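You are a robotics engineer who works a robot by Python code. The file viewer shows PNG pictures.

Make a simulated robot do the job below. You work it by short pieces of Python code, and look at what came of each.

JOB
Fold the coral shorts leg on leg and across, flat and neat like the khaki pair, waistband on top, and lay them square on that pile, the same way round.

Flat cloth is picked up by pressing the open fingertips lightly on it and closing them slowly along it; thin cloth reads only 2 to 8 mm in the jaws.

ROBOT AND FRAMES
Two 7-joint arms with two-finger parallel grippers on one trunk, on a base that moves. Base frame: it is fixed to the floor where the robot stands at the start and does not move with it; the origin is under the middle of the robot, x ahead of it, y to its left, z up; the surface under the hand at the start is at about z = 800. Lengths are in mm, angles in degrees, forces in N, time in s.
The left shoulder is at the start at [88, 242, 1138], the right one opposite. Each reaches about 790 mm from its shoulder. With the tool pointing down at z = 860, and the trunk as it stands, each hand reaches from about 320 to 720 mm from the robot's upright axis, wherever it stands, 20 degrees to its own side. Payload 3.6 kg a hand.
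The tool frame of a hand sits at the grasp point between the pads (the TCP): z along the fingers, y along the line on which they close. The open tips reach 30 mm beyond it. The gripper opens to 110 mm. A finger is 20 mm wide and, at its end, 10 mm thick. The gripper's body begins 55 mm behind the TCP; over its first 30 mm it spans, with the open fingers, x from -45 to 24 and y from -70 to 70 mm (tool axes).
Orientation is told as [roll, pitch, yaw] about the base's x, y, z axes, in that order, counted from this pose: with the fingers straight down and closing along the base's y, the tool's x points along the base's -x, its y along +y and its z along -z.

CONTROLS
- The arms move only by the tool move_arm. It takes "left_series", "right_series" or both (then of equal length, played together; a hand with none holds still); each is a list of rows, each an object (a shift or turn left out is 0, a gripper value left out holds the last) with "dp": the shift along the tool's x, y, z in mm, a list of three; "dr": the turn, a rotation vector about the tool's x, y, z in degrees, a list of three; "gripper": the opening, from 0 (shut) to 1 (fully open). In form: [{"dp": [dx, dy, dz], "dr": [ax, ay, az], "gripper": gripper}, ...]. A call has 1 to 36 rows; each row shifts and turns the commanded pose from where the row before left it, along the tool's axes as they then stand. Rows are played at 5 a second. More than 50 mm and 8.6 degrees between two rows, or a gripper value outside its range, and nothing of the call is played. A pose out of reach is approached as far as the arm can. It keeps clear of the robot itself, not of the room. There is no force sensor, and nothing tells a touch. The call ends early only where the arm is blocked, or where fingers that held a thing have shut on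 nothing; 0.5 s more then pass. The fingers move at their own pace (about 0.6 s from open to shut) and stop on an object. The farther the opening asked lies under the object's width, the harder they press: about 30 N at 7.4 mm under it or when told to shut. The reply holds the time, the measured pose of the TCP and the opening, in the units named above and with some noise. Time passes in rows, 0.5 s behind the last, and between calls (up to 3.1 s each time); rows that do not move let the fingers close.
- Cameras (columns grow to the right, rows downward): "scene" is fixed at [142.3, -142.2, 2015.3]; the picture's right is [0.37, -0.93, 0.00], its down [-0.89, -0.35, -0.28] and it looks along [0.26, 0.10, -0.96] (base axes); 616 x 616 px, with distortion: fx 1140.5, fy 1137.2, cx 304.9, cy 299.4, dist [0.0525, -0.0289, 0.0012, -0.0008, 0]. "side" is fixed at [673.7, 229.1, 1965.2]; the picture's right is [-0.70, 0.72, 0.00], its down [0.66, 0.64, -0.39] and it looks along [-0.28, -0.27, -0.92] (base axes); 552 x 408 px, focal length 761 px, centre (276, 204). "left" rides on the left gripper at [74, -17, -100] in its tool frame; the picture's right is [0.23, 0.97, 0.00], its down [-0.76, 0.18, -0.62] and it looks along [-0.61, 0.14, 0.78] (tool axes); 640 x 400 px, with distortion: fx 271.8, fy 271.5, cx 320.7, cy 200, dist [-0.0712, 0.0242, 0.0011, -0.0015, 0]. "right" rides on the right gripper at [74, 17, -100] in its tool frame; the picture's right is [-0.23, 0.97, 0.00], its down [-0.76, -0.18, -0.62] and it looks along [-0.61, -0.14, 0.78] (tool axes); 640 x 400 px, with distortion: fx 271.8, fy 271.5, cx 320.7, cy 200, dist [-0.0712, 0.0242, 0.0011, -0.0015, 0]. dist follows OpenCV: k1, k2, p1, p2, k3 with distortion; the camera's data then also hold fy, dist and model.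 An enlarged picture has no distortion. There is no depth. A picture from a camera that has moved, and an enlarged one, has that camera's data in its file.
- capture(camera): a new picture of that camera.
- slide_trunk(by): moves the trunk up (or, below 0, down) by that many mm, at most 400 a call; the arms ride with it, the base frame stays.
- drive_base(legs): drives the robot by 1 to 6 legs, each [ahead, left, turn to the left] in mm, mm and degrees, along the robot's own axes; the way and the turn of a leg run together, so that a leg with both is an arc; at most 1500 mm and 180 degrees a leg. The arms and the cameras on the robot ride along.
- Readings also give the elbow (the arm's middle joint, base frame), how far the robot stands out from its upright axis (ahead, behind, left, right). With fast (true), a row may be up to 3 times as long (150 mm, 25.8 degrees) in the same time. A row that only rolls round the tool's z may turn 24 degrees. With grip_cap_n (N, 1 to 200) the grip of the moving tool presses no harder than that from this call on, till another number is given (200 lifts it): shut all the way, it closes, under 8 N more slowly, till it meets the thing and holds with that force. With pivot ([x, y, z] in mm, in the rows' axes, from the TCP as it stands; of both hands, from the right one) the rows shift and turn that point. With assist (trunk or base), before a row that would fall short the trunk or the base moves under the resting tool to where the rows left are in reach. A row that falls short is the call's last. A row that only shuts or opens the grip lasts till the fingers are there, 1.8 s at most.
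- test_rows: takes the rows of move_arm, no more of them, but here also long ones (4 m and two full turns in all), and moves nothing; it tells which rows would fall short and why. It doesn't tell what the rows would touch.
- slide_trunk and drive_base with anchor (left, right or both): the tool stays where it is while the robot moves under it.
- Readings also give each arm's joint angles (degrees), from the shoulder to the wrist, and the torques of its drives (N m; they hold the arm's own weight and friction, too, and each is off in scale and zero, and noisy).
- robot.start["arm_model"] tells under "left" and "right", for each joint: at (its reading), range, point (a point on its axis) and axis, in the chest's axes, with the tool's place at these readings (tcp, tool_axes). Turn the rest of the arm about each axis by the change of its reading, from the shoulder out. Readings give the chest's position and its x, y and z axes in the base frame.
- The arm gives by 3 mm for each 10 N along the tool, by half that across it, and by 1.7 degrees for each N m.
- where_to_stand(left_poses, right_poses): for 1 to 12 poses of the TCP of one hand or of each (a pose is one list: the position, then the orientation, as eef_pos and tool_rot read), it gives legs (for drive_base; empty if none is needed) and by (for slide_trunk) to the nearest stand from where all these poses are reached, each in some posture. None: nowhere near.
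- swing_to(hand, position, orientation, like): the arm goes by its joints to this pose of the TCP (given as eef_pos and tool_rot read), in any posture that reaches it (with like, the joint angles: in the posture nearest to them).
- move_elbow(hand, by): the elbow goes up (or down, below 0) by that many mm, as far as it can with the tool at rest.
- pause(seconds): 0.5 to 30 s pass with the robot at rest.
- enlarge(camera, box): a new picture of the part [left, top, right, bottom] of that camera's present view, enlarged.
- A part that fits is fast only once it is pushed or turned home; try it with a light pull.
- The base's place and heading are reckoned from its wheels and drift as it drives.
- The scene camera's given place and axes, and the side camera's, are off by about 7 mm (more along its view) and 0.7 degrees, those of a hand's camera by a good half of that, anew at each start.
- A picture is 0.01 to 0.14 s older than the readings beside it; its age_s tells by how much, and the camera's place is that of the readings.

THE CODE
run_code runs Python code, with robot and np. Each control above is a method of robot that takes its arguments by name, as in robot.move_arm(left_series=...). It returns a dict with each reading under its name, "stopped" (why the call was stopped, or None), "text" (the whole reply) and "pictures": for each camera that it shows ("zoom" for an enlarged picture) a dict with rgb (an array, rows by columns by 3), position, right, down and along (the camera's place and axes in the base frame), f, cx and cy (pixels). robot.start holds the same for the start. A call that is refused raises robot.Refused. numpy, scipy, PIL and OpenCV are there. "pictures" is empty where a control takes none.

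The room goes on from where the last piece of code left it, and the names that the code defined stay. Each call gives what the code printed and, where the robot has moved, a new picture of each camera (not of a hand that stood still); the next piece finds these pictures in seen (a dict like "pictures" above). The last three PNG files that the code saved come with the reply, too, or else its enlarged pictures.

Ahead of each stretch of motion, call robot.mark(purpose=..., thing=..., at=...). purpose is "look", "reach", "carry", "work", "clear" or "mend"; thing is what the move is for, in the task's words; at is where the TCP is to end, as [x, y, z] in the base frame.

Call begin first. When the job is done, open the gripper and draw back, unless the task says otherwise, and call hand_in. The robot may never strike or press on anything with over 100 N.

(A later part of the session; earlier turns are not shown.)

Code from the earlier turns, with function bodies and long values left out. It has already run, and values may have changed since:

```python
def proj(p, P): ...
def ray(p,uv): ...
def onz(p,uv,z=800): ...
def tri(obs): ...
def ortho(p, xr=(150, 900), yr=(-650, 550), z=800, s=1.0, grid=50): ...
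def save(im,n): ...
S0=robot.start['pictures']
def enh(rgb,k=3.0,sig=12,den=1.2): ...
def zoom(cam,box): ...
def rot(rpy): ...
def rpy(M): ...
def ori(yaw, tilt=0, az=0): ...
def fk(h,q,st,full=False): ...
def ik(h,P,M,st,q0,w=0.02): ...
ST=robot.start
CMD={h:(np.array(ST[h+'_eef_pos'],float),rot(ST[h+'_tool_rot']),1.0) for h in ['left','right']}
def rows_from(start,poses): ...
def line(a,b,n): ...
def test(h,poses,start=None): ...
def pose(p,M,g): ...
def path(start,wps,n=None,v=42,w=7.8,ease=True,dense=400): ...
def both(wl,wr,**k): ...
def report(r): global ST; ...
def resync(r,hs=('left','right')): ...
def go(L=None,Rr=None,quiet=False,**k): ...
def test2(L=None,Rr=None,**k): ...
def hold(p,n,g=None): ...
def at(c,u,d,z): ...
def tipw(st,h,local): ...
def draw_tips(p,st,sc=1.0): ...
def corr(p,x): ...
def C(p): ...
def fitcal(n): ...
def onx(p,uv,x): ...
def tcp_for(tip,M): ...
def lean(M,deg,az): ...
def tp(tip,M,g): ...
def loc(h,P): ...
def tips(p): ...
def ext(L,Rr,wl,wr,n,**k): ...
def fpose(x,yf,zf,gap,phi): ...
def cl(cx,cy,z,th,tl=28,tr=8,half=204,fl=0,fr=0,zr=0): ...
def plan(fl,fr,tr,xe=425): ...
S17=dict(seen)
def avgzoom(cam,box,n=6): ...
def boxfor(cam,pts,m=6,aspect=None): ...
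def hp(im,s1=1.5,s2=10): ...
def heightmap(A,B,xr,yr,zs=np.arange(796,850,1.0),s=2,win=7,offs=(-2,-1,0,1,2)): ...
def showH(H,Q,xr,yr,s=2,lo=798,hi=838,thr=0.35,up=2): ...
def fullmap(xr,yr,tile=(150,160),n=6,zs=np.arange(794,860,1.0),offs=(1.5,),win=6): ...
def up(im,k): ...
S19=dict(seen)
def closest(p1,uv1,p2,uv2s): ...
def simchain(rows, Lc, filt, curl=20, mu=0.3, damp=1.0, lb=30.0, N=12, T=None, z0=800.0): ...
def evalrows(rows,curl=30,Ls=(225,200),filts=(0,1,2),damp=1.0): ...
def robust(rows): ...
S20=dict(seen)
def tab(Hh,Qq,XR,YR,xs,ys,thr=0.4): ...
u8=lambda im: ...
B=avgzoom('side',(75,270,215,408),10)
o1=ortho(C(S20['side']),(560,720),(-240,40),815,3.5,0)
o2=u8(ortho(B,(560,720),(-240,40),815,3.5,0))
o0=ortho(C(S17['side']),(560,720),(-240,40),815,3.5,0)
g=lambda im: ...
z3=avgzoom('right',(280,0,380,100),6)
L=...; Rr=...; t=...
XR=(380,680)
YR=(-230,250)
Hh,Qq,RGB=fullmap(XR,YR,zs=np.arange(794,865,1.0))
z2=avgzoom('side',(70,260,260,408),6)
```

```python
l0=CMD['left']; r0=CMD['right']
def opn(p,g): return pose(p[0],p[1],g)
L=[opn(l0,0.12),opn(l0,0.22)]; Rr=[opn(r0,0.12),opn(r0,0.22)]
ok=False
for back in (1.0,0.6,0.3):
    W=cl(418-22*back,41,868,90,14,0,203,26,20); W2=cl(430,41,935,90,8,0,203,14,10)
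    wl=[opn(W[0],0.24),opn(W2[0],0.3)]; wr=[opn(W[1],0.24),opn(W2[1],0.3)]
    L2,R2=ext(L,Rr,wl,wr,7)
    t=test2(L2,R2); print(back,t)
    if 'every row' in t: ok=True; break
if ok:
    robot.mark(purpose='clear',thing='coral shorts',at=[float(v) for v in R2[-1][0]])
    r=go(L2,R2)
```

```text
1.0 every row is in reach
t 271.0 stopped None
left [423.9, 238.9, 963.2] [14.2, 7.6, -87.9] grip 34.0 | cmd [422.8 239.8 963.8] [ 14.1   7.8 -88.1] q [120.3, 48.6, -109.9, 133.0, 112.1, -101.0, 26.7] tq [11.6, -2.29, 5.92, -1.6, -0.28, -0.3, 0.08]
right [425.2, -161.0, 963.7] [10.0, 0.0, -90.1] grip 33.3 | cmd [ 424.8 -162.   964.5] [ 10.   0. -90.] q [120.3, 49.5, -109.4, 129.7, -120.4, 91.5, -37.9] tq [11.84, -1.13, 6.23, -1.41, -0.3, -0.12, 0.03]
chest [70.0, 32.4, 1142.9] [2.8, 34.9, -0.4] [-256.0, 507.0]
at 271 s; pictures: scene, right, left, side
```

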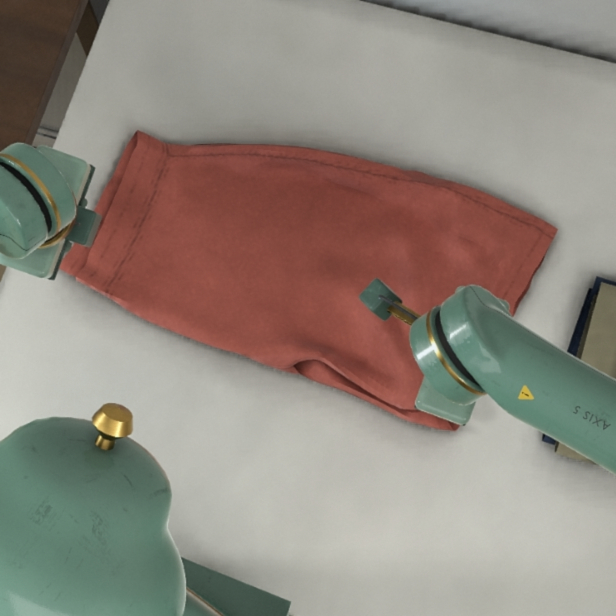

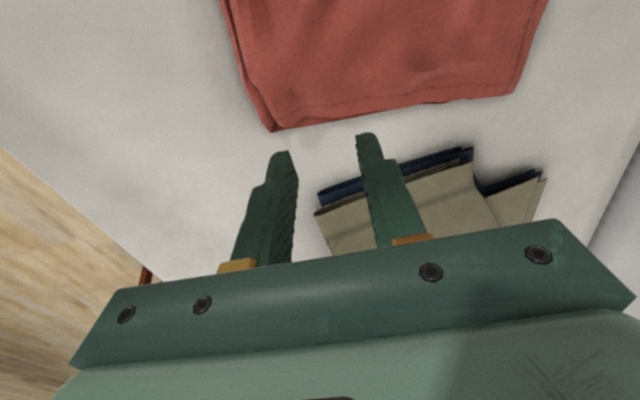

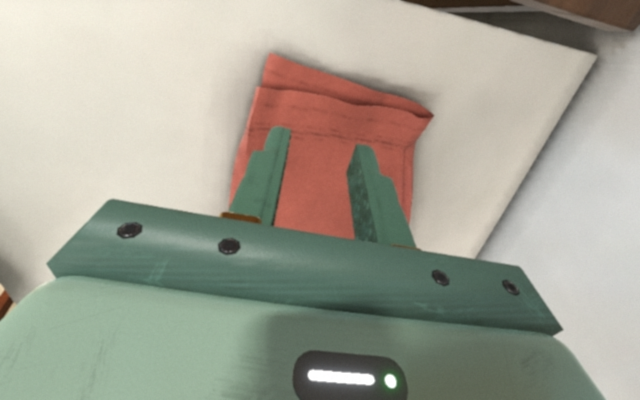

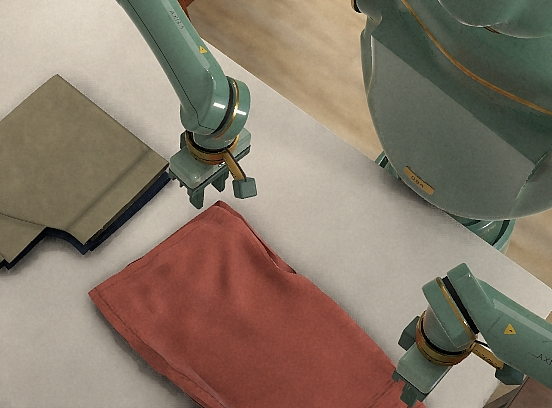

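```python
S23=dict(seen)
XR=(370,670); YR=(-230,290)
Hh,Qq,RGB=fullmap(XR,YR,tile=(150,130),zs=np.arange(794,865,1.0))
save(showH(Hh,Qq,XR,YR,up=1,thr=0.4,hi=848),'a.png'); save(ortho(C(S23['scene']),(340,720),(-260,320),812,2,50),'b.png')
tab(Hh,Qq,XR,YR,range(660,370,-10),range(160,-230,-20))
z2=avgzoom('left',(220,30,460,180),4); z3=avgzoom('right',(220,0,560,150),4); save(np.vstack([enh(u8(z2['rgb'])),enh(u8(z3['rgb']))]),'c.png')
```

```text
[(0.34, 1.5)]
[(0.56, 1.5)]
[(0.53, 1.5)]
[(0.19, 1.5)]
[(0.65, 1.5)]
[(0.72, 1.5)]
[(0.0, 1.5)]
[(0.0, 1.5)]
      160  140  120  100   80   60   40   20    0  -20  -40  -60  -80 -100 -120 -140 -160 -180 -200 -220
660      .    .    .    .    .    .    .    .    .    .   38   41   41   38    2   25   20   54   11    6
650      .    .    .    .    .    .    .    .    .   27   57   -3   59   61   28   23   19   17   14   23
640      .    .    .    .    .    .    .    .    .   32   35   41   41   38   32   26   22   22   20   21
630      .    .    .    .    .    .    .    .    .   34   50   42   40   36   32   26   21   21   18   12
620      .    .    .    .    .    .    .    .   34    .   19   16   16   31   30   25   21   20   17   12
610      .    .    .    .    .    .    .   60   17   12   13   13   15   24   27   24   22   19   17   15
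600      .    .    .    .    .    .    .   12   11   11   13   13   11   15   18   19   19   18   15   14
590      .    .    .    .    .    .   12   12   11   11   14   14   11   10   18   18   16   15   12    8
580      .    .    .    .    .    .   12   12   11   11   13   17   13   10   16   18   18    9   12    9
570      .    .    .    .    .   12   12   12   11   11   12   17   16   11   11   18   20    6   11    3
560      .    .    .    .    .   12   12   11   11   12   11   16   20   13   10   15   21   13   11    8
550      .    .    .    .   12   13   12   12   11   13   11   15   20   17   11    .    .   33    9   56
540      .    .    .    .   13   13   13   12   11   14   11   11   19   20   11    .    .   52    5    .
530      .    .    .   13   13   13    .   11   11   14   11   11   16   22   59   30    .    .   55    .
520      .    .   13   13   13   13   13    .   11   13    .    .   14   22    .    .    .    .    .    .
510      .    .   13   12   14   13   12    .   12   13    .   41   35   21    .    .    .    .    .    .
500      .    .   15   13   14   12   13   12   13   15    .    .    .    .    .    .    .    .    .    .
490      .   16   14   16    .   14   12   11   12   13   13    .    .   31    .    .    .    .    .    .
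480     16   19   17   15   13   13   12   12   12   12   64    .    .    1    .    .    .    .    .    .
470     15   16   16   15   14   13   12   11   11   11   12   17   24   21    .    .    .    .   17    .
460      .   14   14   15   13   14   12   11   11   10   11   15   24   23    .    .    .    .    .    .
450      .   14    1   15   15    .   12   11   12   11    9   13    .   41    .    .    .    .    8    .
440      .   16    7    .    .    .   59   44   13   12   11   10    .    2    .    .    .    .    .    .
430     44    .    .   16   17   17   17    .    .   13   13   10   13   19   30    .    .    .    .    .
420      .   18    .   18    .    .   30    .    9   33    .    .    .   16   31    .    .    .    .    .
410      .   20    .   -5   19   20    .    2   33   29   42   24   22   23   31    .    .    .    .    .
400      .   10    .    .   64    .    .    .   26   51   51   16   19   16   16    .    .    .    .    .
390     11   12   13   14   18   20   17   13    8   36    8   11   12   30   -4   -1    .    .    .    .
380     16   14   15   15   18   21   17   15   10    3   11   16   11   11   11   14    .    .    .    .
at 271 s; pictures: a.png, b.png, c.png
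```

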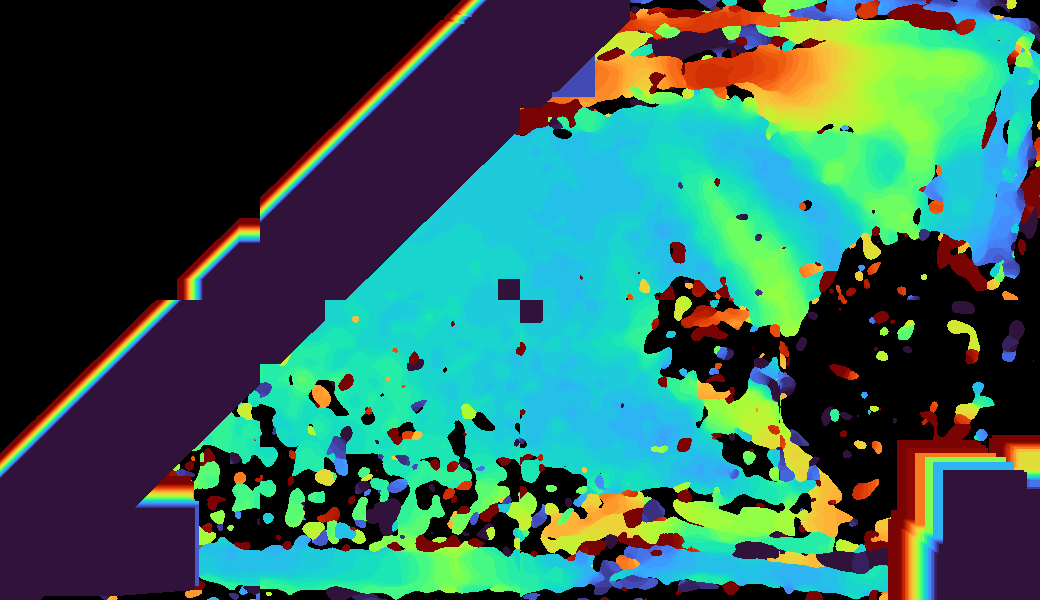

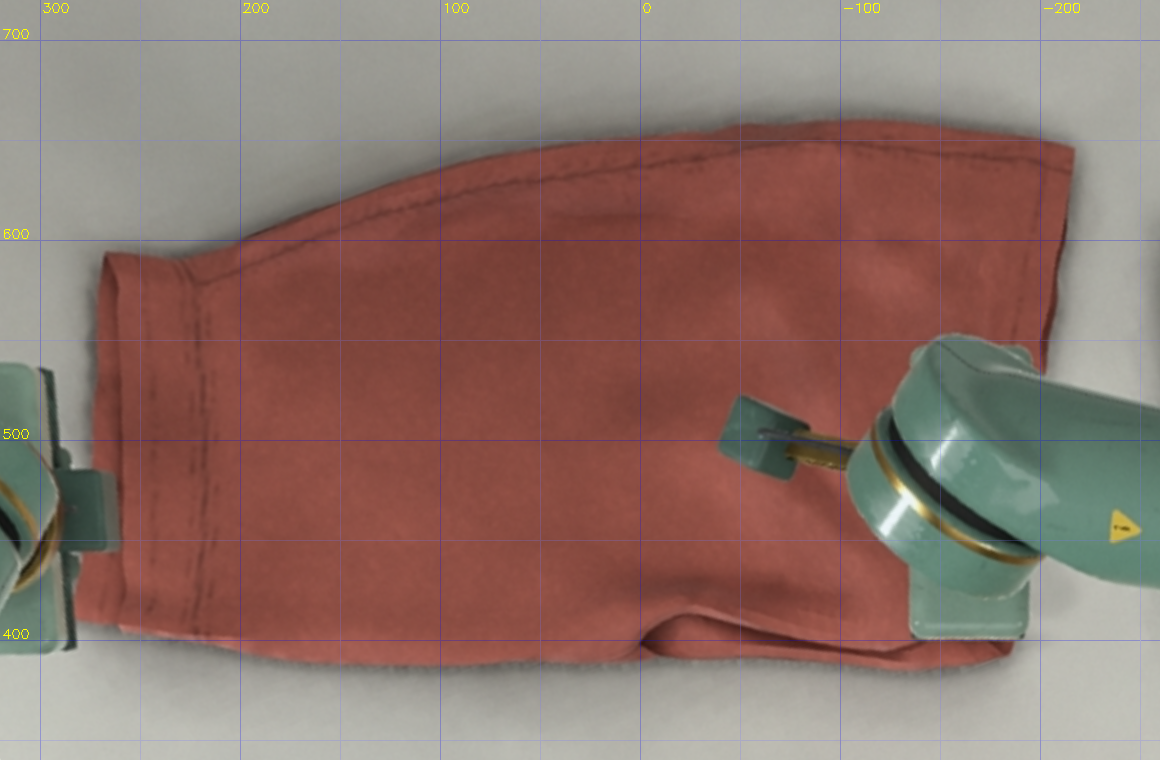

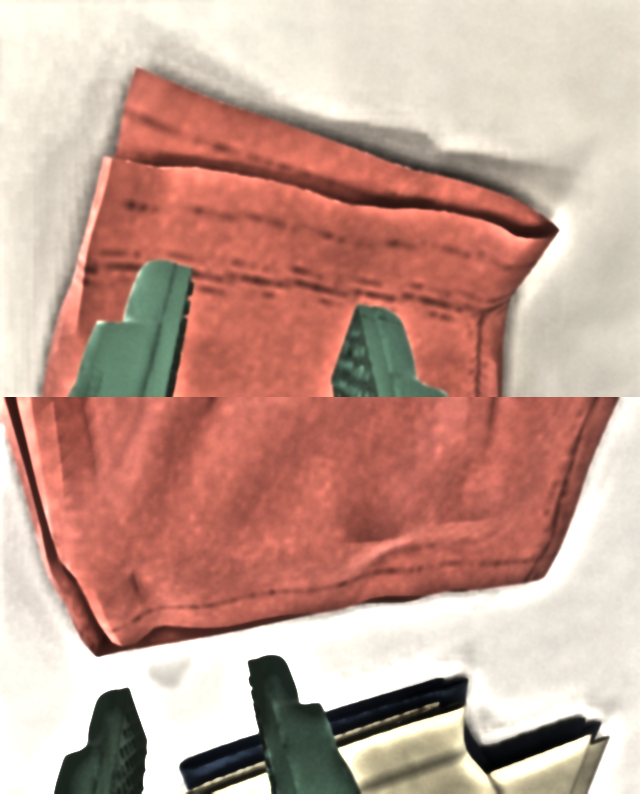

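```python
P=dict(S23)
def pairmap(c1,c2,xr,yr,zs=np.arange(794,865,1.0),offs=(-4,-2,0,2,4),n=6,win=6):
    reg=np.array([[x,y,z] for x in xr for y in yr for z in (zs[0],zs[-1])])
    A=avgzoom(c1,boxfor(c1,reg,0),n); B=avgzoom(c2,boxfor(c2,reg,0),n)
    H,Q,o=heightmap(A,B,xr,yr,zs=zs,offs=offs,win=win)
    return H,Q,A,B
xr=(500,650); yr=(130,290)
H,Q,A,B=pairmap('scene','left',xr,yr)
save(showH(H,Q,xr,yr,up=2,thr=0.35,hi=848),'a.png'); save(enh(u8(B['rgb'])),'b.png'); save(enh(u8(A['rgb'])),'c.png')
tab(H,Q,xr,yr,range(640,500,-10),range(280,130,-10),0.35)
```

```text
[(0.51, -4), (0.49, -2), (0.45, 0), (0.44, 2), (0.43, 4)]
      280  270  260  250  240  230  220  210  200  190  180  170  160  150  140
640     21    .    .    .    .    .   54   49    .    .    .   58    .   -1    .
630      .    .    .    .    .    .    .    .    .    .   -2    .    4   10   26
620     -2    .    0    .   -2   -2   23    .   -1    4   14    .   29   19   21
610      1    3    8    7    9    7    3    3   12    .   49   14   15   20   27
600      7    .   23   23   21   14    8    9   16    9    8    8   13   17    .
590     10    .    .    5   15    .    .    8    6   15   11   13   19    .   64
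580     10    2    2    .    .   15   20   12   12    .   19    7   52    .    .
570      7   -2   30   30   28   23   21   10   18   17    .   27    .    .   19
560      8   57   25   29   24   22   20   19   18   17   41   64    .   26    .
550      9   21   23   56   21   19   18   18    7    .    .    .    .   39    .
540      9   19   21   21   20   17   16   12    .    .    .    1   18   44    .
530     13   18   43   21   19   16   15    6    .    7   13   28    .    .    .
520     37   21   22   22   20   16   15    .    .    .   21    .   57   64    9
510     58   22   24   25   21   16   14   13    .   -1   46    .    9    9    8
at 271 s; pictures: a.png, b.png, c.png
```

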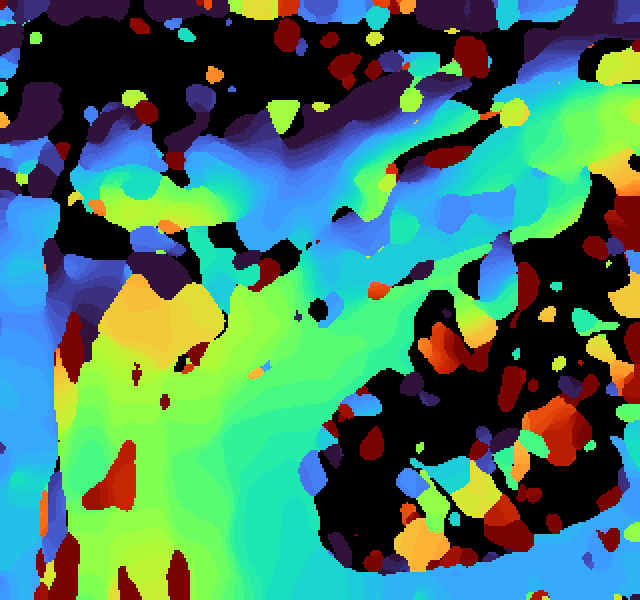

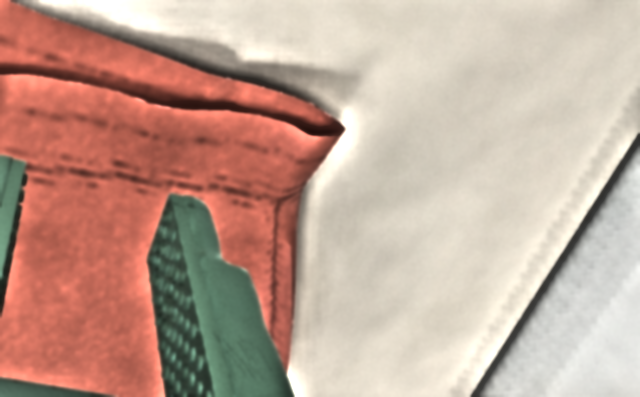

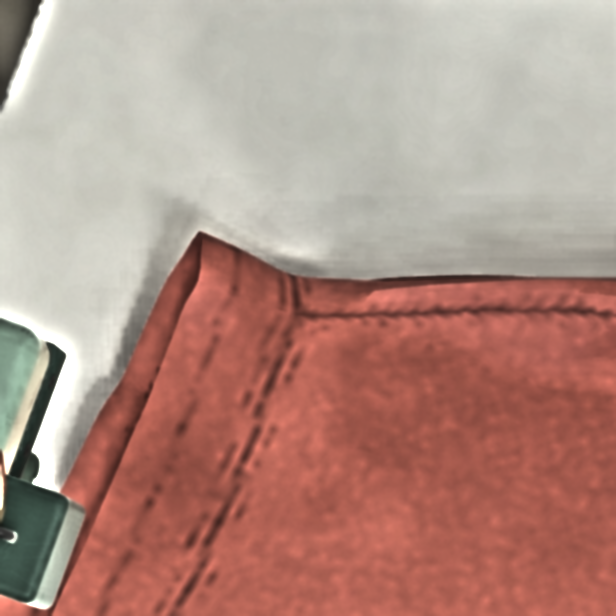

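```python
print(ST['text'])
print({h:[(j['at'],j['range']) for j in robot.start['arm_model'][h]['joints']] if 'joints' in robot.start['arm_model'][h] else robot.start['arm_model'][h] for h in ('left','right')})
save(ortho(C(S23['side']),(340,760),(-620,-220),826,2,50),'a.png')
save(ortho(S19['right'],(340,760),(-620,-220),826,2,50),'b.png')
save(ortho(S0['right'],(340,760),(-620,-220),826,2,50),'c.png')
```

```text
t: 271.0
left_eef_pos: [423.9, 238.9, 963.2]
left_tool_rot: [14.2, 7.6, -87.9]
left_grip_width: 34.0
left_joint angles: [120.3, 48.6, -109.9, 133.0, 112.1, -101.0, 26.7]
left_joint torques: [11.6, -2.29, 5.92, -1.6, -0.28, -0.3, 0.08]
left_elbow: [309.0, 488.0, 1205.1]
right_eef_pos: [425.2, -161.0, 963.7]
right_tool_rot: [10.0, 0.0, -90.1]
right_grip_width: 33.3
right_joint angles: [120.3, 49.5, -109.4, 129.7, -120.4, 91.5, -37.9]
right_joint torques: [11.84, -1.13, 6.23, -1.41, -0.3, -0.12, 0.03]
right_elbow: [299.9, -430.0, 1204.0]
left joints allow a turn about the tool's z of: [230.0, -150.0]
right joints allow a turn about the tool's z of: [240.0, -140.0]
trunk travel left (down, up): [-256.0, 507.0]
robot x, y, heading: [2.8, 34.9, -0.4]
stands out: [470.0, 290.0, 530.0, 530.0]
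chest position: [70.0, 32.4, 1142.9]
chest axes: [[0.9817, -0.0059, -0.1902], [0.006, 1.0, 0.0], [0.1902, -0.0012, 0.9817]]
{'left': {'at': [137.86, 30.37, -99.51, 96.71, 162.83, -118.9, 105.79], 'range': [[-66.0, 170.0], [-23.0, 147.0], [-147.0, 147.0], [2.0, 144.0], [-164.0, 164.0], [-164.0, 164.0], [-172.0, 172.0]], 'point': [[19.3, 173.7, 0.2], [19.3, 241.8, 0.2], [73.5, 289.1, 60.1], [213.2, 374.7, 207.4], [267.0, 303.1, 243.7], [342.7, 126.0, 279.4], [352.9, 126.3, 225.4]], 'axis': [[0.0, -1.0, 0.0001], [-0.7419, 0.0, 0.6705], [-0.5785, -0.5056, -0.6401], [0.6757, 0.1425, -0.7232], [-0.3861, 0.9042, -0.1826], [-0.9127, 0.2315, 0.3368], [-0.1869, -0.0055, 0.9824]], 'slides': [False, False, False, False, False, False, False], 'tcp': [378.2, 127.1, 92.8], 'tool_axes': [[-0.9824, -0.0017, -0.1869], [-0.0027, 1.0, 0.0051], [0.1869, 0.0055, -0.9824]]}, 'right': {'at': [132.55, 53.64, -78.26, 122.17, -106.49, 140.32, -157.33], 'range': [[-66.0, 170.0], [-23.0, 147.0], [-147.0, 147.0], [2.0, 144.0], [-164.0, 164.0], [-164.0, 164.0], [-172.0, 172.0]], 'point': [[19.3, -173.6, 0.2], [19.3, -241.6, 0.2], [60.2, -317.0, 37.7], [168.4, -476.0, 145.3], [199.2, -402.0, 199.4], [227.1, -221.8, 270.8], [237.5, -221.6, 216.8]], 'axis': [[0.0, -1.0, 0.0001], [0.6767, 0.0, -0.7363], [0.4365, -0.8053, 0.4012], [-0.7832, -0.1206, 0.61], [0.1424, 0.9202, 0.3647], [-0.2388, 0.7992, -0.5516], [0.1892, 0.0046, -0.9819]], 'slides': [False, False, False, False, False, False, False], 'tcp': [263.0, -220.9, 84.3], 'tool_axes': [[-0.9819, -0.0065, -0.1892], [-0.0072, 1.0, 0.0033], [0.1892, 0.0046, -0.9819]]}}
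at 271 s; pictures: a.png, b.png, c.png
```

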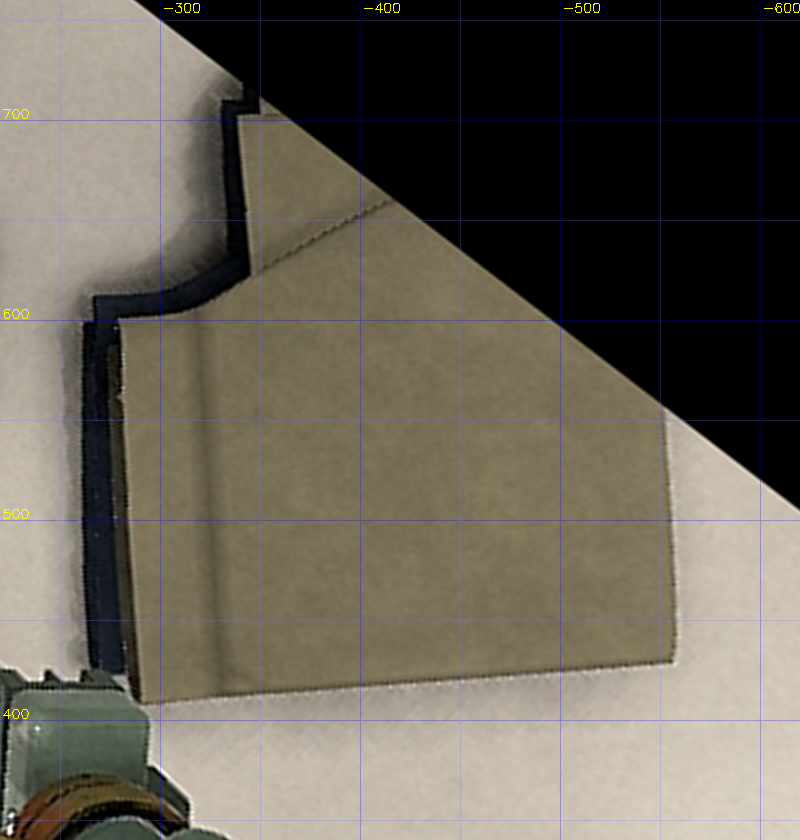

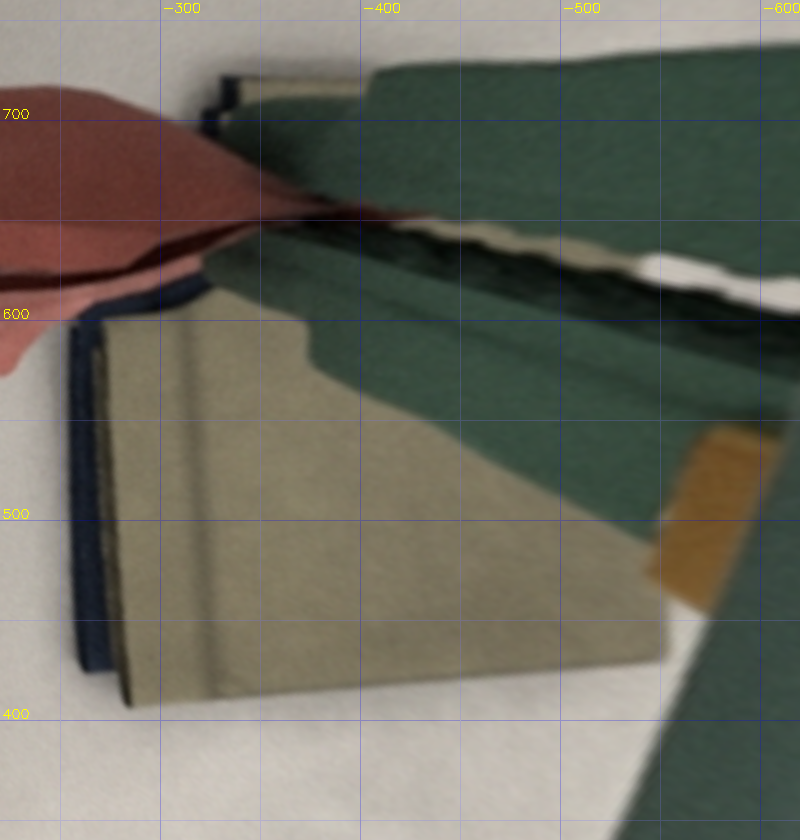

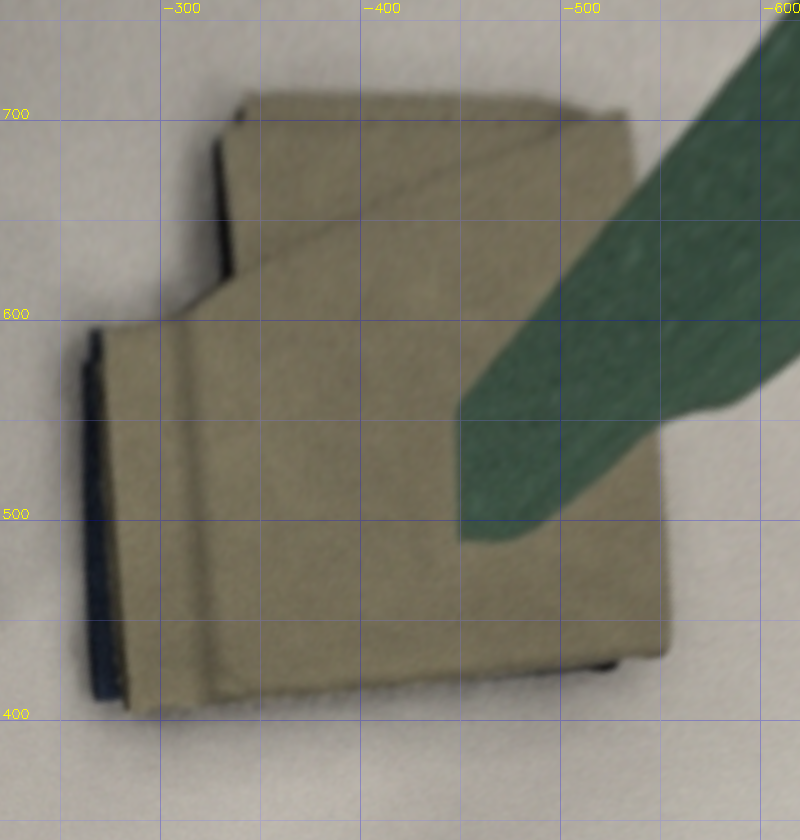

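```python
def ml(cx,cy,z,th=0,tl=0,tr=0,ll=0,lr=0,half=96,g=0,zr=0):
    v=np.array([np.cos(np.radians(th)),np.sin(np.radians(th))]); c=np.array([cx,cy],float)
    return tp([*(c-half*v),z],lean(ori(th,tl,th),ll,th+90),g), tp([*(c+half*v),z+zr],lean(ori(-180+th,tr,th),lr,th+90),g)
def rebase(p,b1,b0):
    a=np.radians(b0[2]-b1[2]); Rz=np.array([[np.cos(a),-np.sin(a),0],[np.sin(a),np.cos(a),0],[0,0,1]])
    return pose(Rz@(p[0]-np.r_[b1[:2],0])+np.r_[b0[:2],0],Rz@p[1],p[2])
B0=np.array(ST['robot x, y, heading'])
TH=4.7; U=np.array([-np.sin(np.radians(TH)),np.cos(np.radians(TH))])
FC=np.array([568.,-545.])   # middle of the khaki cross fold
def lay(s,z,tl,tr,ll,lr): 
    c=FC+U*s; return ml(c[0],c[1],z,TH,tl,tr,ll,lr)
def seqtest(b1,tl,tr,l0,l1,verbose=False):
    W=[ml(521,10,880,0,tl,tr,g=.64),ml(521,10,805,0,tl,tr,g=.64),ml(521,10,950,0,tl,tr)]
    D=[lay(270,1100,tl,tr,l0,l0),lay(225,1030,tl,tr,l0,l0),lay(160,990,tl,tr,l0+3,l0+3),lay(90,920,tl,tr,(l0+l1)/2,(l0+l1)/2),lay(30,852,tl,tr,l1,l1)]
    D=[(rebase(a,b1,B0),rebase(b,b1,B0)) for a,b in D]
    W=W+D
    return test2([w[0] for w in W],[w[1] for w in W])
for b1 in [(30,-450,0),(30,-450,15),(30,-400,5),(30,-480,25)]:
    for tl,tr,l0,l1 in [(0,10,15,28),(0,0,15,28)]:
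        print(b1,tl,tr,l0,l1,'->',seqtest(np.array(b1,float),tl,tr,l0,l1)[:400])
```

```text
(30, -450, 0) 0 10 15 28 -> right hand would fall short: row 4, 5 (row 4: joint 2 at its end (1 is at the shoulder); short by 71.0 mm and 4.0 degrees; another posture of the arm reaches the last pose; with assist the robot looks for a place from which the rows are in reach)
(30, -450, 0) 0 0 15 28 -> right hand would fall short: row 4, 5, 6 (row 4: joint 2 at its end (1 is at the shoulder); short by 150.0 mm and 9.0 degrees; another posture of the arm reaches the last pose; with assist the robot looks for a place from which the rows are in reach)
(30, -450, 15) 0 10 15 28 -> left hand would fall short: row 7, 8 (row 7: joint 2 at its end (1 is at the shoulder); short by 10.0 mm and 0.0 degrees; no clear posture reaches the last pose from here; it does with the base -141.0 mm ahead and -141.0 to the left and the trunk moved by -150.0; with assist the robot looks for a place from which the rows are in reach)
(30, -450, 15) 0 0 15 28 -> left hand would fall short: row 7, 8 (row 7: joint 2 at its end (1 is at the shoulder); short by 10.0 mm and 0.0 degrees; no clear posture reaches the last pose from here; it does with the base -141.0 mm ahead and -141.0 to the left and the trunk moved by -150.0; with assist the robot looks for a place from which the rows are in reach)
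(30, -400, 5) 0 10 15 28 -> left hand would fall short: row 8 (row 8: joint 2 at its end (1 is at the shoulder); short by 82.0 mm and 5.0 degrees; no clear posture reaches the last pose from here; it does with the base 71.0 mm ahead and -71.0 to the left and the trunk moved by -150.0; with assist the robot looks for a place from which the rows are in reach)
(30, -400, 5) 0 0 15 28 -> left hand would fall short: row 8 (row 8: joint 2 at its end (1 is at the shoulder); short by 82.0 mm and 5.0 degrees; no clear posture reaches the last pose from here; it does with the base 71.0 mm ahead and -71.0 to the left and the trunk moved by -150.0; with assist the robot looks for a place from which the rows are in reach)
right hand would fall short: row 4 (row 4: the arm is stretched; sho
(30, -480, 25) 0 10 15 28 -> left hand would fall short: row 7, 8 (row 7: joint 2 at its end (1 is at the shoulder); short by 60.0 mm and 2.0 degrees; no clear posture reaches the last pose from here; it does with the base 0.0 mm ahead and -200.0 to the left; with assist the robot looks for a place from which the rows are in reach)
(30, -480, 25) 0 0 15 28 -> left hand would fall short: row 7, 8 (row 7: joint 2 at its end (1 is at the shoulder); short by 60.0 mm and 2.0 degrees; no clear posture reaches the last pose from here; it does with the base 0.0 mm ahead and -200.0 to the left; with assist the robot looks for a place from which the rows are in reach)
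at 271 s; pictures: scene, side
```

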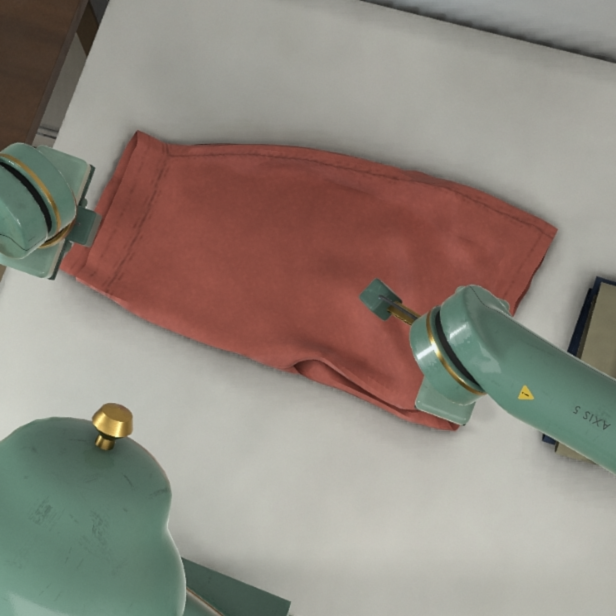

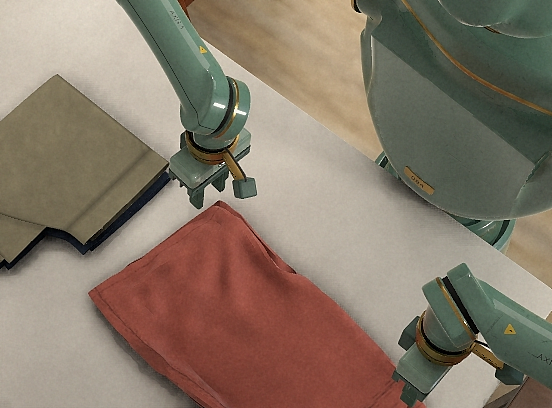

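```python
import re
def short(t):
    if 'every row' in t: return 'OK'
    return ' | '.join(m[0][0]+' '+m[1]+' '+m[2] for m in re.findall(r'(left|right) hand would fall short: row ([\d, ]+) \(row \d+: ([^;]*;[^;]*)',t)) or t[:200]
for hb in (0,5,10,15):
    for yb in (-420,-450,-480,-510):
        print(hb,yb,short(seqtest(np.array((30,yb,hb),float),0,10,22,26)))
```

```text
0 -420 l 4, 8 joint 5 at its end (1 is at the shoulder); short by 20.0 mm and 3.0 degrees | r 4 joint 2 at its end (1 is at the shoulder); short by 6.0 mm and 1.0 degrees
0 -450 l 4 joint 5 at its end (1 is at the shoulder); short by 10.0 mm and 1.0 degrees | r 4 joint 2 at its end (1 is at the shoulder); short by 46.0 mm and 4.0 degrees
0 -480 r 4, 5 joint 2 at its end (1 is at the shoulder); short by 82.0 mm and 7.0 degrees
0 -510 r 4, 5 joint 2 at its end (1 is at the shoulder); short by 118.0 mm and 8.0 degrees
5 -420 l 4, 8 joint 5 at its end (1 is at the shoulder); short by 17.0 mm and 2.0 degrees
5 -450 l 4, 8 joint 5 at its end (1 is at the shoulder); short by 8.0 mm and 1.0 degrees
5 -480 r 4 joint 2 at its end (1 is at the shoulder); short by 34.0 mm and 3.0 degrees
5 -510 r 4, 5 joint 2 at its end (1 is at the shoulder); short by 73.0 mm and 6.0 degrees
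10 -420 l 4, 7, 8 joint 5 at its end (1 is at the shoulder); short by 13.0 mm and 2.0 degrees
10 -450 l 8 joint 2 at its end (1 is at the shoulder); short by 68.0 mm and 2.0 degrees
10 -480 l 8 joint 2 at its end (1 is at the shoulder); short by 30.0 mm and 1.0 degrees
10 -510 r 4 the arm is stretched; short by 28.0 mm and 3.0 degrees
15 -420 l 4, 7, 8 joint 5 at its end (1 is at the shoulder); short by 8.0 mm and 2.0 degrees
15 -450 l 7, 8 joint 2 at its end (1 is at the shoulder); short by 23.0 mm and 0.0 degrees
15 -480 l 8 joint 2 at its end (1 is at the shoulder); short by 76.0 mm and 2.0 degrees
15 -510 l 8 joint 2 at its end (1 is at the shoulder); short by 37.0 mm and 1.0 degrees
at 271 s; pictures: scene, side
```

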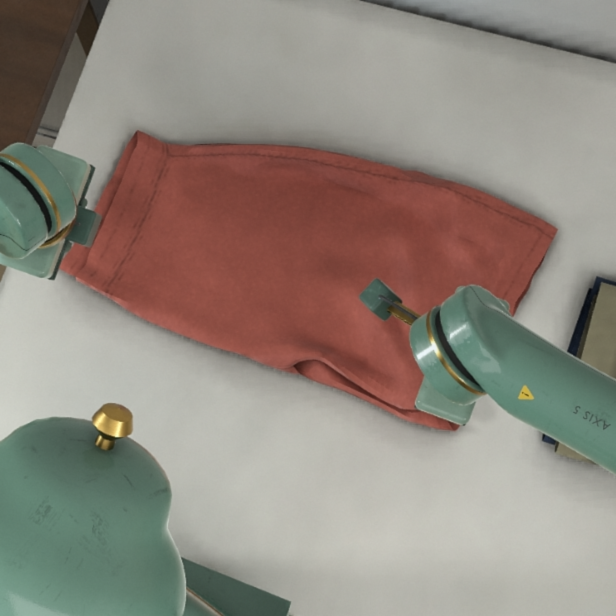

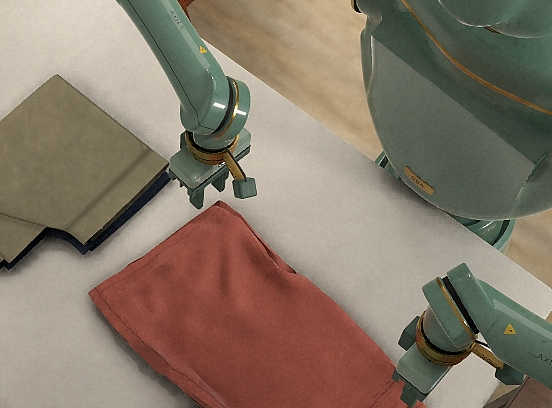

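```python
def seqtest2(b1,tl,tr,ll0,lr0,ll1,lr1,s0=265):
    W=[ml(521,10,880,0,tl,tr,g=.64),ml(521,10,805,0,tl,tr,g=.64),ml(521,40,950,0,tl,tr,ll0/2,lr0/2)]
    f=lambda k:(ll0+(ll1-ll0)*k,lr0+(lr1-lr0)*k)
    D=[lay(s0,1100,tl,tr,*f(0)),lay(225,1030,tl,tr,*f(.2)),lay(160,990,tl,tr,*f(.4)),lay(90,920,tl,tr,*f(.7)),lay(25,852,tl,tr,*f(1)),lay(10,900,tl,tr,ll1-8,lr1-5)]
    D=[(rebase(a,b1,B0),rebase(b,b1,B0)) for a,b in D]
    W=W+D
    return test2([w[0] for w in W],[w[1] for w in W])
for xb in (10,30):
  for yb in (-440,-455,-470):
    for tl,tr,ll0,lr0,ll1,lr1 in [(0,10,12,22,22,28),(8,12,14,24,24,28),(0,15,10,20,18,25)]:
        print(xb,yb,(tl,tr,ll0,lr0,ll1,lr1),short(seqtest2(np.array((xb,yb,4.5),float),tl,tr,ll0,lr0,ll1,lr1)))
```

```text
10 -440 (0, 10, 12, 22, 22, 28) l 8, 9 joint 2 at its end (1 is at the shoulder); short by 30.0 mm and 1.0 degrees | r 4 joint 2 at its end (1 is at the shoulder); short by 16.0 mm and 1.0 degrees
10 -440 (8, 12, 14, 24, 24, 28) l 8, 9 joint 2 at its end (1 is at the shoulder); short by 27.0 mm and 1.0 degrees
10 -440 (0, 15, 10, 20, 18, 25) l 8 joint 2 at its end (1 is at the shoulder); short by 12.0 mm and 0.0 degrees
10 -455 (0, 10, 12, 22, 22, 28) l 8 joint 2 at its end (1 is at the shoulder); short by 12.0 mm and 0.0 degrees | r 4 joint 2 at its end (1 is at the shoulder); short by 31.0 mm and 2.0 degrees
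10 -455 (8, 12, 14, 24, 24, 28) l 8 joint 2 at its end (1 is at the shoulder); short by 9.0 mm and 0.0 degrees | r 4 the arm is stretched; short by 11.0 mm and 1.0 degrees
10 -455 (0, 15, 10, 20, 18, 25) r 4 joint 2 at its end (1 is at the shoulder); short by 7.0 mm and 0.0 degrees
10 -470 (0, 10, 12, 22, 22, 28) r 4, 5 joint 2 at its end (1 is at the shoulder); short by 45.0 mm and 2.0 degrees
10 -470 (8, 12, 14, 24, 24, 28) r 4 joint 2 at its end (1 is at the shoulder); short by 26.0 mm and 1.0 degrees
10 -470 (0, 15, 10, 20, 18, 25) r 4 joint 2 at its end (1 is at the shoulder); short by 21.0 mm and 1.0 degrees
30 -440 (0, 10, 12, 22, 22, 28) l 8, 9 joint 2 at its end (1 is at the shoulder); short by 20.0 mm and 1.0 degrees
30 -440 (8, 12, 14, 24, 24, 28) l 8, 9 joint 2 at its end (1 is at the shoulder); short by 20.0 mm and 1.0 degrees
30 -440 (0, 15, 10, 20, 18, 25) l 8 joint 2 at its end (1 is at the shoulder); short by 3.0 mm and 0.0 degrees
30 -455 (0, 10, 12, 22, 22, 28) l 8 joint 2 at its end (1 is at the shoulder); short by 3.0 mm and 0.0 degrees
30 -455 (8, 12, 14, 24, 24, 28) OK
30 -455 (0, 15, 10, 20, 18, 25) OK
30 -470 (0, 10, 12, 22, 22, 28) r 4 joint 2 at its end (1 is at the shoulder); short by 17.0 mm and 1.0 degrees
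30 -470 (8, 12, 14, 24, 24, 28) OK
30 -470 (0, 15, 10, 20, 18, 25) OK
at 271 s; pictures: scene, side
```

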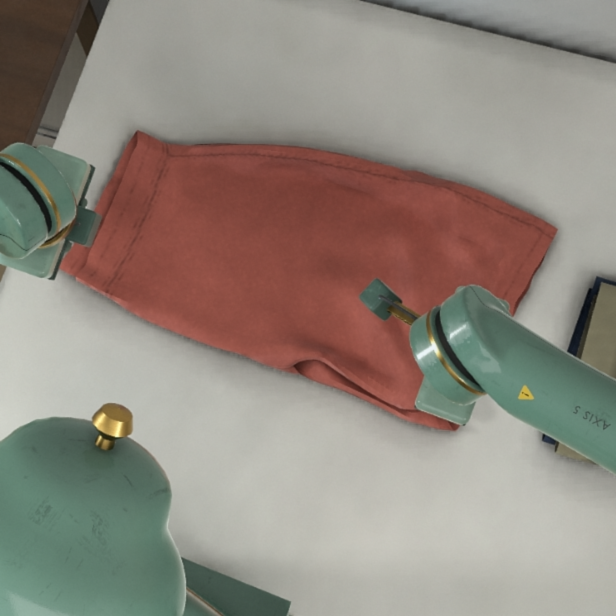

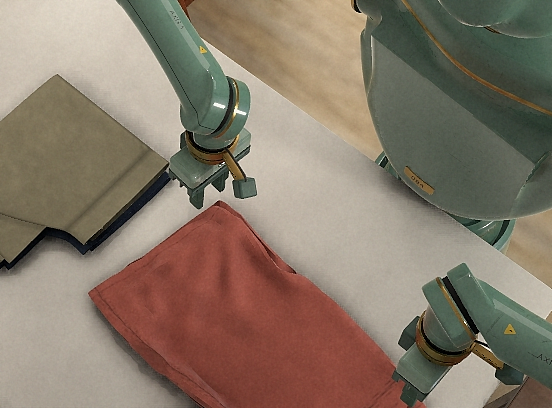

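```python
ok=False
for xr_,yr_,tr_ in [(660,-25,0),(652,-25,0),(645,-25,2),(640,-10,4),(630,0,8)]:
    wl=[tp([425,120,915],ori(-40,6,0),0.5),tp([425,10,862],ori(0,4,0),0.64)]
    wr=[tp([545,-95,925],ori(-138,5,0),0.5),tp([xr_,yr_,868],ori(-180,tr_,0),0.64)]
    L,Rr=both(wl,wr)
    t=test2(L,Rr); print(xr_,len(L),short(t))
    if 'every row' in t: ok=True; break
if ok:
    robot.mark(purpose='reach',thing='coral shorts: cross-fold line',at=[618,10,836])
    r=go(L,Rr)
```

```text
660 13 OK
t 274.2 stopped None
left [424.6, 9.0, 890.1] [0.1, -4.1, -0.1] grip 70.1 | cmd [422.9  10.  891.9] [ 0. -4. -0.] q [115.0, 4.5, -115.4, 103.0, 116.1, -75.6, 116.6] tq [13.89, 1.35, 6.53, -1.72, -0.12, 0.07, 0.01]
right [659.0, -25.2, 896.8] [-0.3, 0.0, 179.9] grip 70.8 | cmd [660. -25. 898.] [   0.    0. -180.] q [97.4, -9.9, -101.1, 17.3, -111.7, 100.4, -4.2] tq [19.94, 0.04, 1.48, -1.88, -0.12, -0.07, 0.11]
chest [70.2, 32.5, 1142.9] [2.8, 34.9, -0.4] [-256.0, 507.0]
at 274 s; pictures: scene, right, left, side
```

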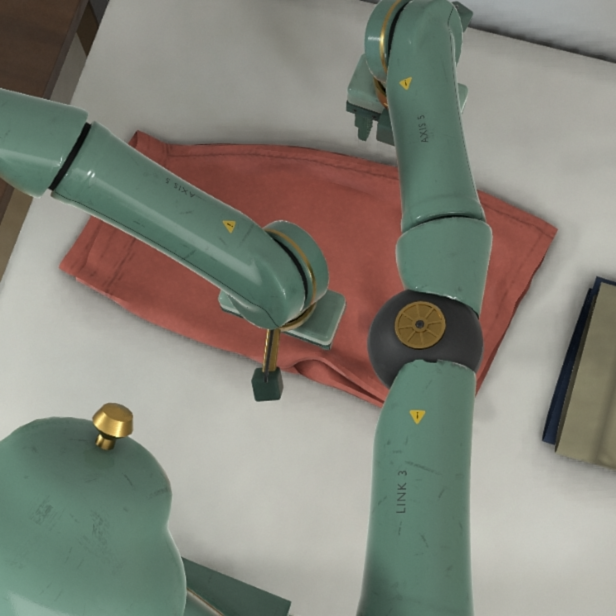

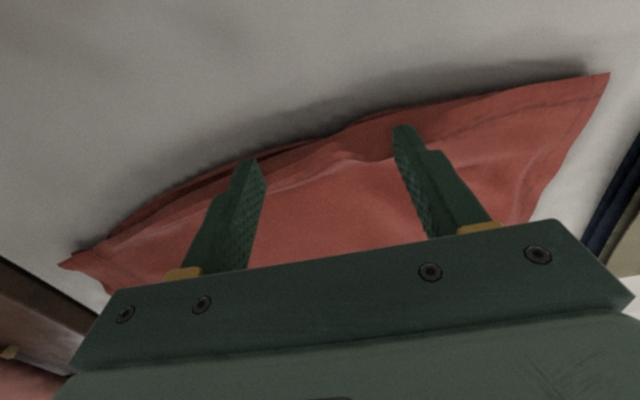

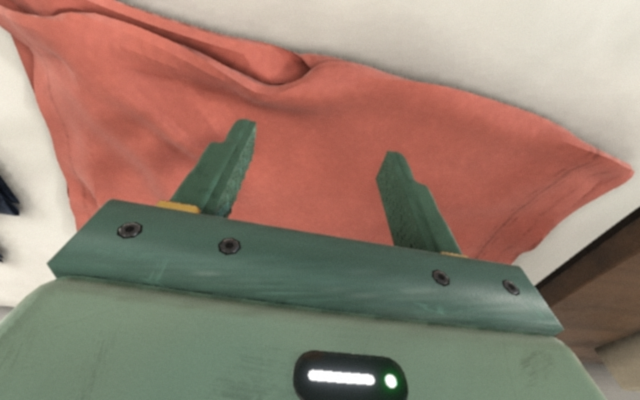

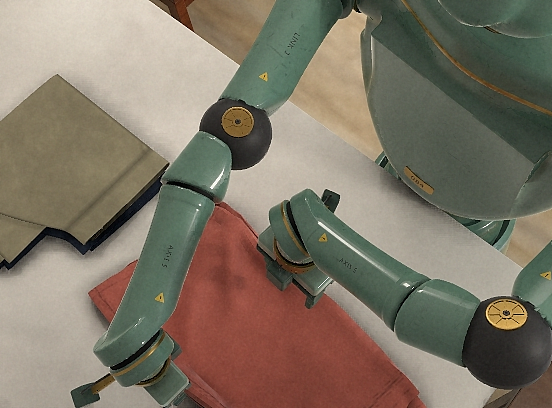

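```python
S24=dict(seen); P=dict(S24)
Za=avgzoom('right',(50,140,270,300),6); Zb=avgzoom('right',(220,80,440,220),6); Zc=avgzoom('right',(400,50,620,190),6)
gm=lambda im:u8(255*(im/255)**0.7*1.35)
save(gm(Za['rgb']),'a.png'); save(gm(Zb['rgb']),'b.png'); save(gm(Zc['rgb']),'c.png')
```

```text
at 274 s; pictures: a.png, b.png, c.png
```

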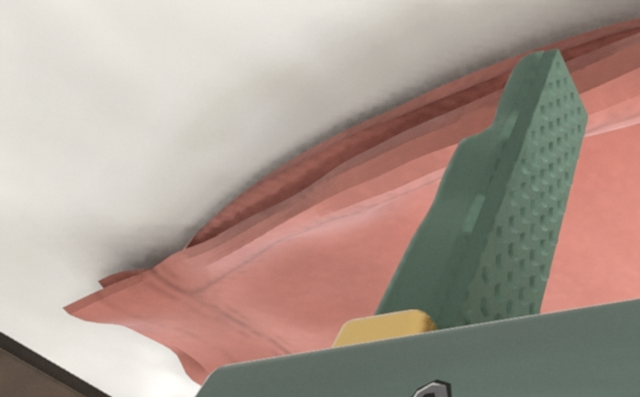

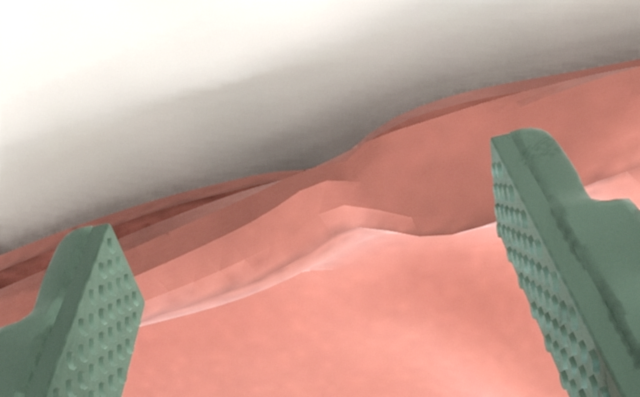

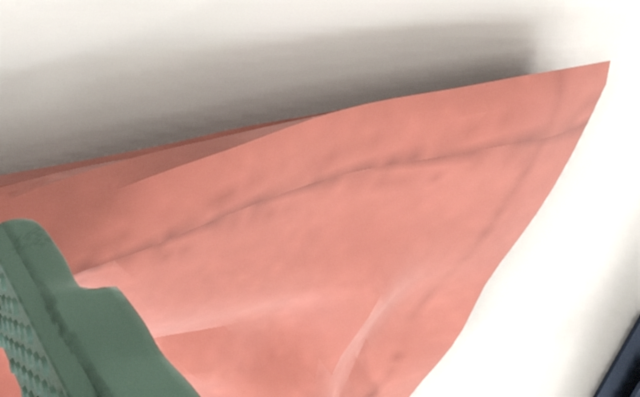

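```python
print('A edge',onz(Zb,[(0,252),(150,205),(230,180),(305,169),(385,124),(450,97)],810).round(0))
print('B seam',onz(Zb,[(142,323),(260,285),(360,232),(430,236),(495,224)],835).round(0))
print('A waist corner',onz(Za,[(100,282)],808).round(0),'B',onz(Za,[(65,308)],828).round(0))
print('near edge',onz(S24['left'],[(200,30),(300,53),(380,70),(480,97),(560,125),(633,172)],812).round(0))
print('B inseam',onz(S24['left'],[(150,35),(230,68),(275,85),(310,68)],828).round(0))
save(np.hstack([ortho(S24['left'],(350,520),(-120,140),814,2.5,50),ortho(S24['right'],(530,700),(-120,140),814,2.5,50)]),'a.png')
```

```text
A edge [[639.  68. 810.]
 [643.  20. 810.]
 [645.  -4. 810.]
 [644. -25. 810.]
 [652. -48. 810.]
 [655. -65. 810.]]
B seam [[622.  26. 835.]
 [626.  -8. 835.]
 [636. -37. 835.]
 [631. -53. 835.]
 [631. -69. 835.]]
A waist corner [[573. 283. 808.]] B [[579. 276. 828.]]
near edge [[388. -71. 812.]
 [388. -14. 812.]
 [386.  36. 812.]
 [386. 105. 812.]
 [389. 173. 812.]
 [408. 266. 812.]]
B inseam [[392. -91. 828.]
 [400. -50. 828.]
 [404. -24. 828.]
 [390.  -6. 828.]]
at 274 s; pictures: a.png
```

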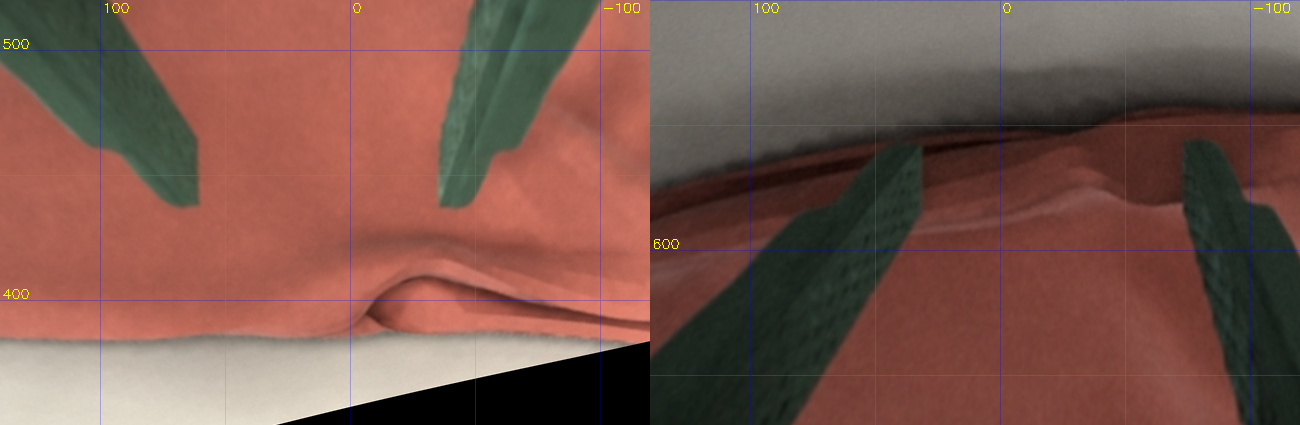

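```python
ML=ori(0,4,0); MR=ori(-180,10,0)
wl=[tp([423,10,845],ML,0.64),tp([422,10,820],ML,0.64),tp([422,10,803],ML,0.64)]
wr=[tp([612,4,856],ori(-180,7,0),0.64),tp([606,10,828],MR,0.64),tp([622,10,807.5],MR,0.64)]
L=path(CMD['left'],wl,n=9); Rr=path(CMD['right'],wr,n=9)
t=test2(L,Rr); print(short(t)); print([tips(p).round(0).tolist() for p in Rr])
tq0={h:np.array(ST[h+'_joint torques']) for h in ('left','right')}
if 'every row' in t:
    robot.mark(purpose='reach',thing='coral shorts: cross-fold line',at=[float(v) for v in Rr[-1][0]])
    r=go(L,Rr)
```

```text
OK
[[653.0, -21.0, 868.0], [639.0, -13.0, 867.0], [626.0, -5.0, 864.0], [616.0, 1.0, 859.0], [610.0, 6.0, 853.0], [606.0, 9.0, 837.0], [607.0, 10.0, 822.0], [616.0, 10.0, 812.0], [622.0, 10.0, 808.0]]
t 276.6 stopped None
left [421.0, 9.2, 833.5] [0.0, -4.1, 0.3] grip 70.1 | cmd [419.9  10.  832.9] [ 0. -4.  0.] q [108.3, 2.8, -119.3, 100.5, 107.7, -71.6, 117.9] tq [12.81, -0.21, 4.81, -1.15, 0.15, -0.07, 0.06]
right [615.9, 10.6, 839.0] [-0.3, 9.8, 179.9] grip 70.8 | cmd [616.8  10.  837. ] [   0.   10. -180.] q [94.9, 3.2, -103.3, 57.6, -119.7, 82.3, 33.5] tq [15.8, 0.06, 3.28, -2.16, -0.54, -0.24, 0.02]
chest [69.1, 32.1, 1142.1] [2.8, 34.9, -0.4] [-256.0, 507.0]
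at 277 s; pictures: scene, right, left, side
```

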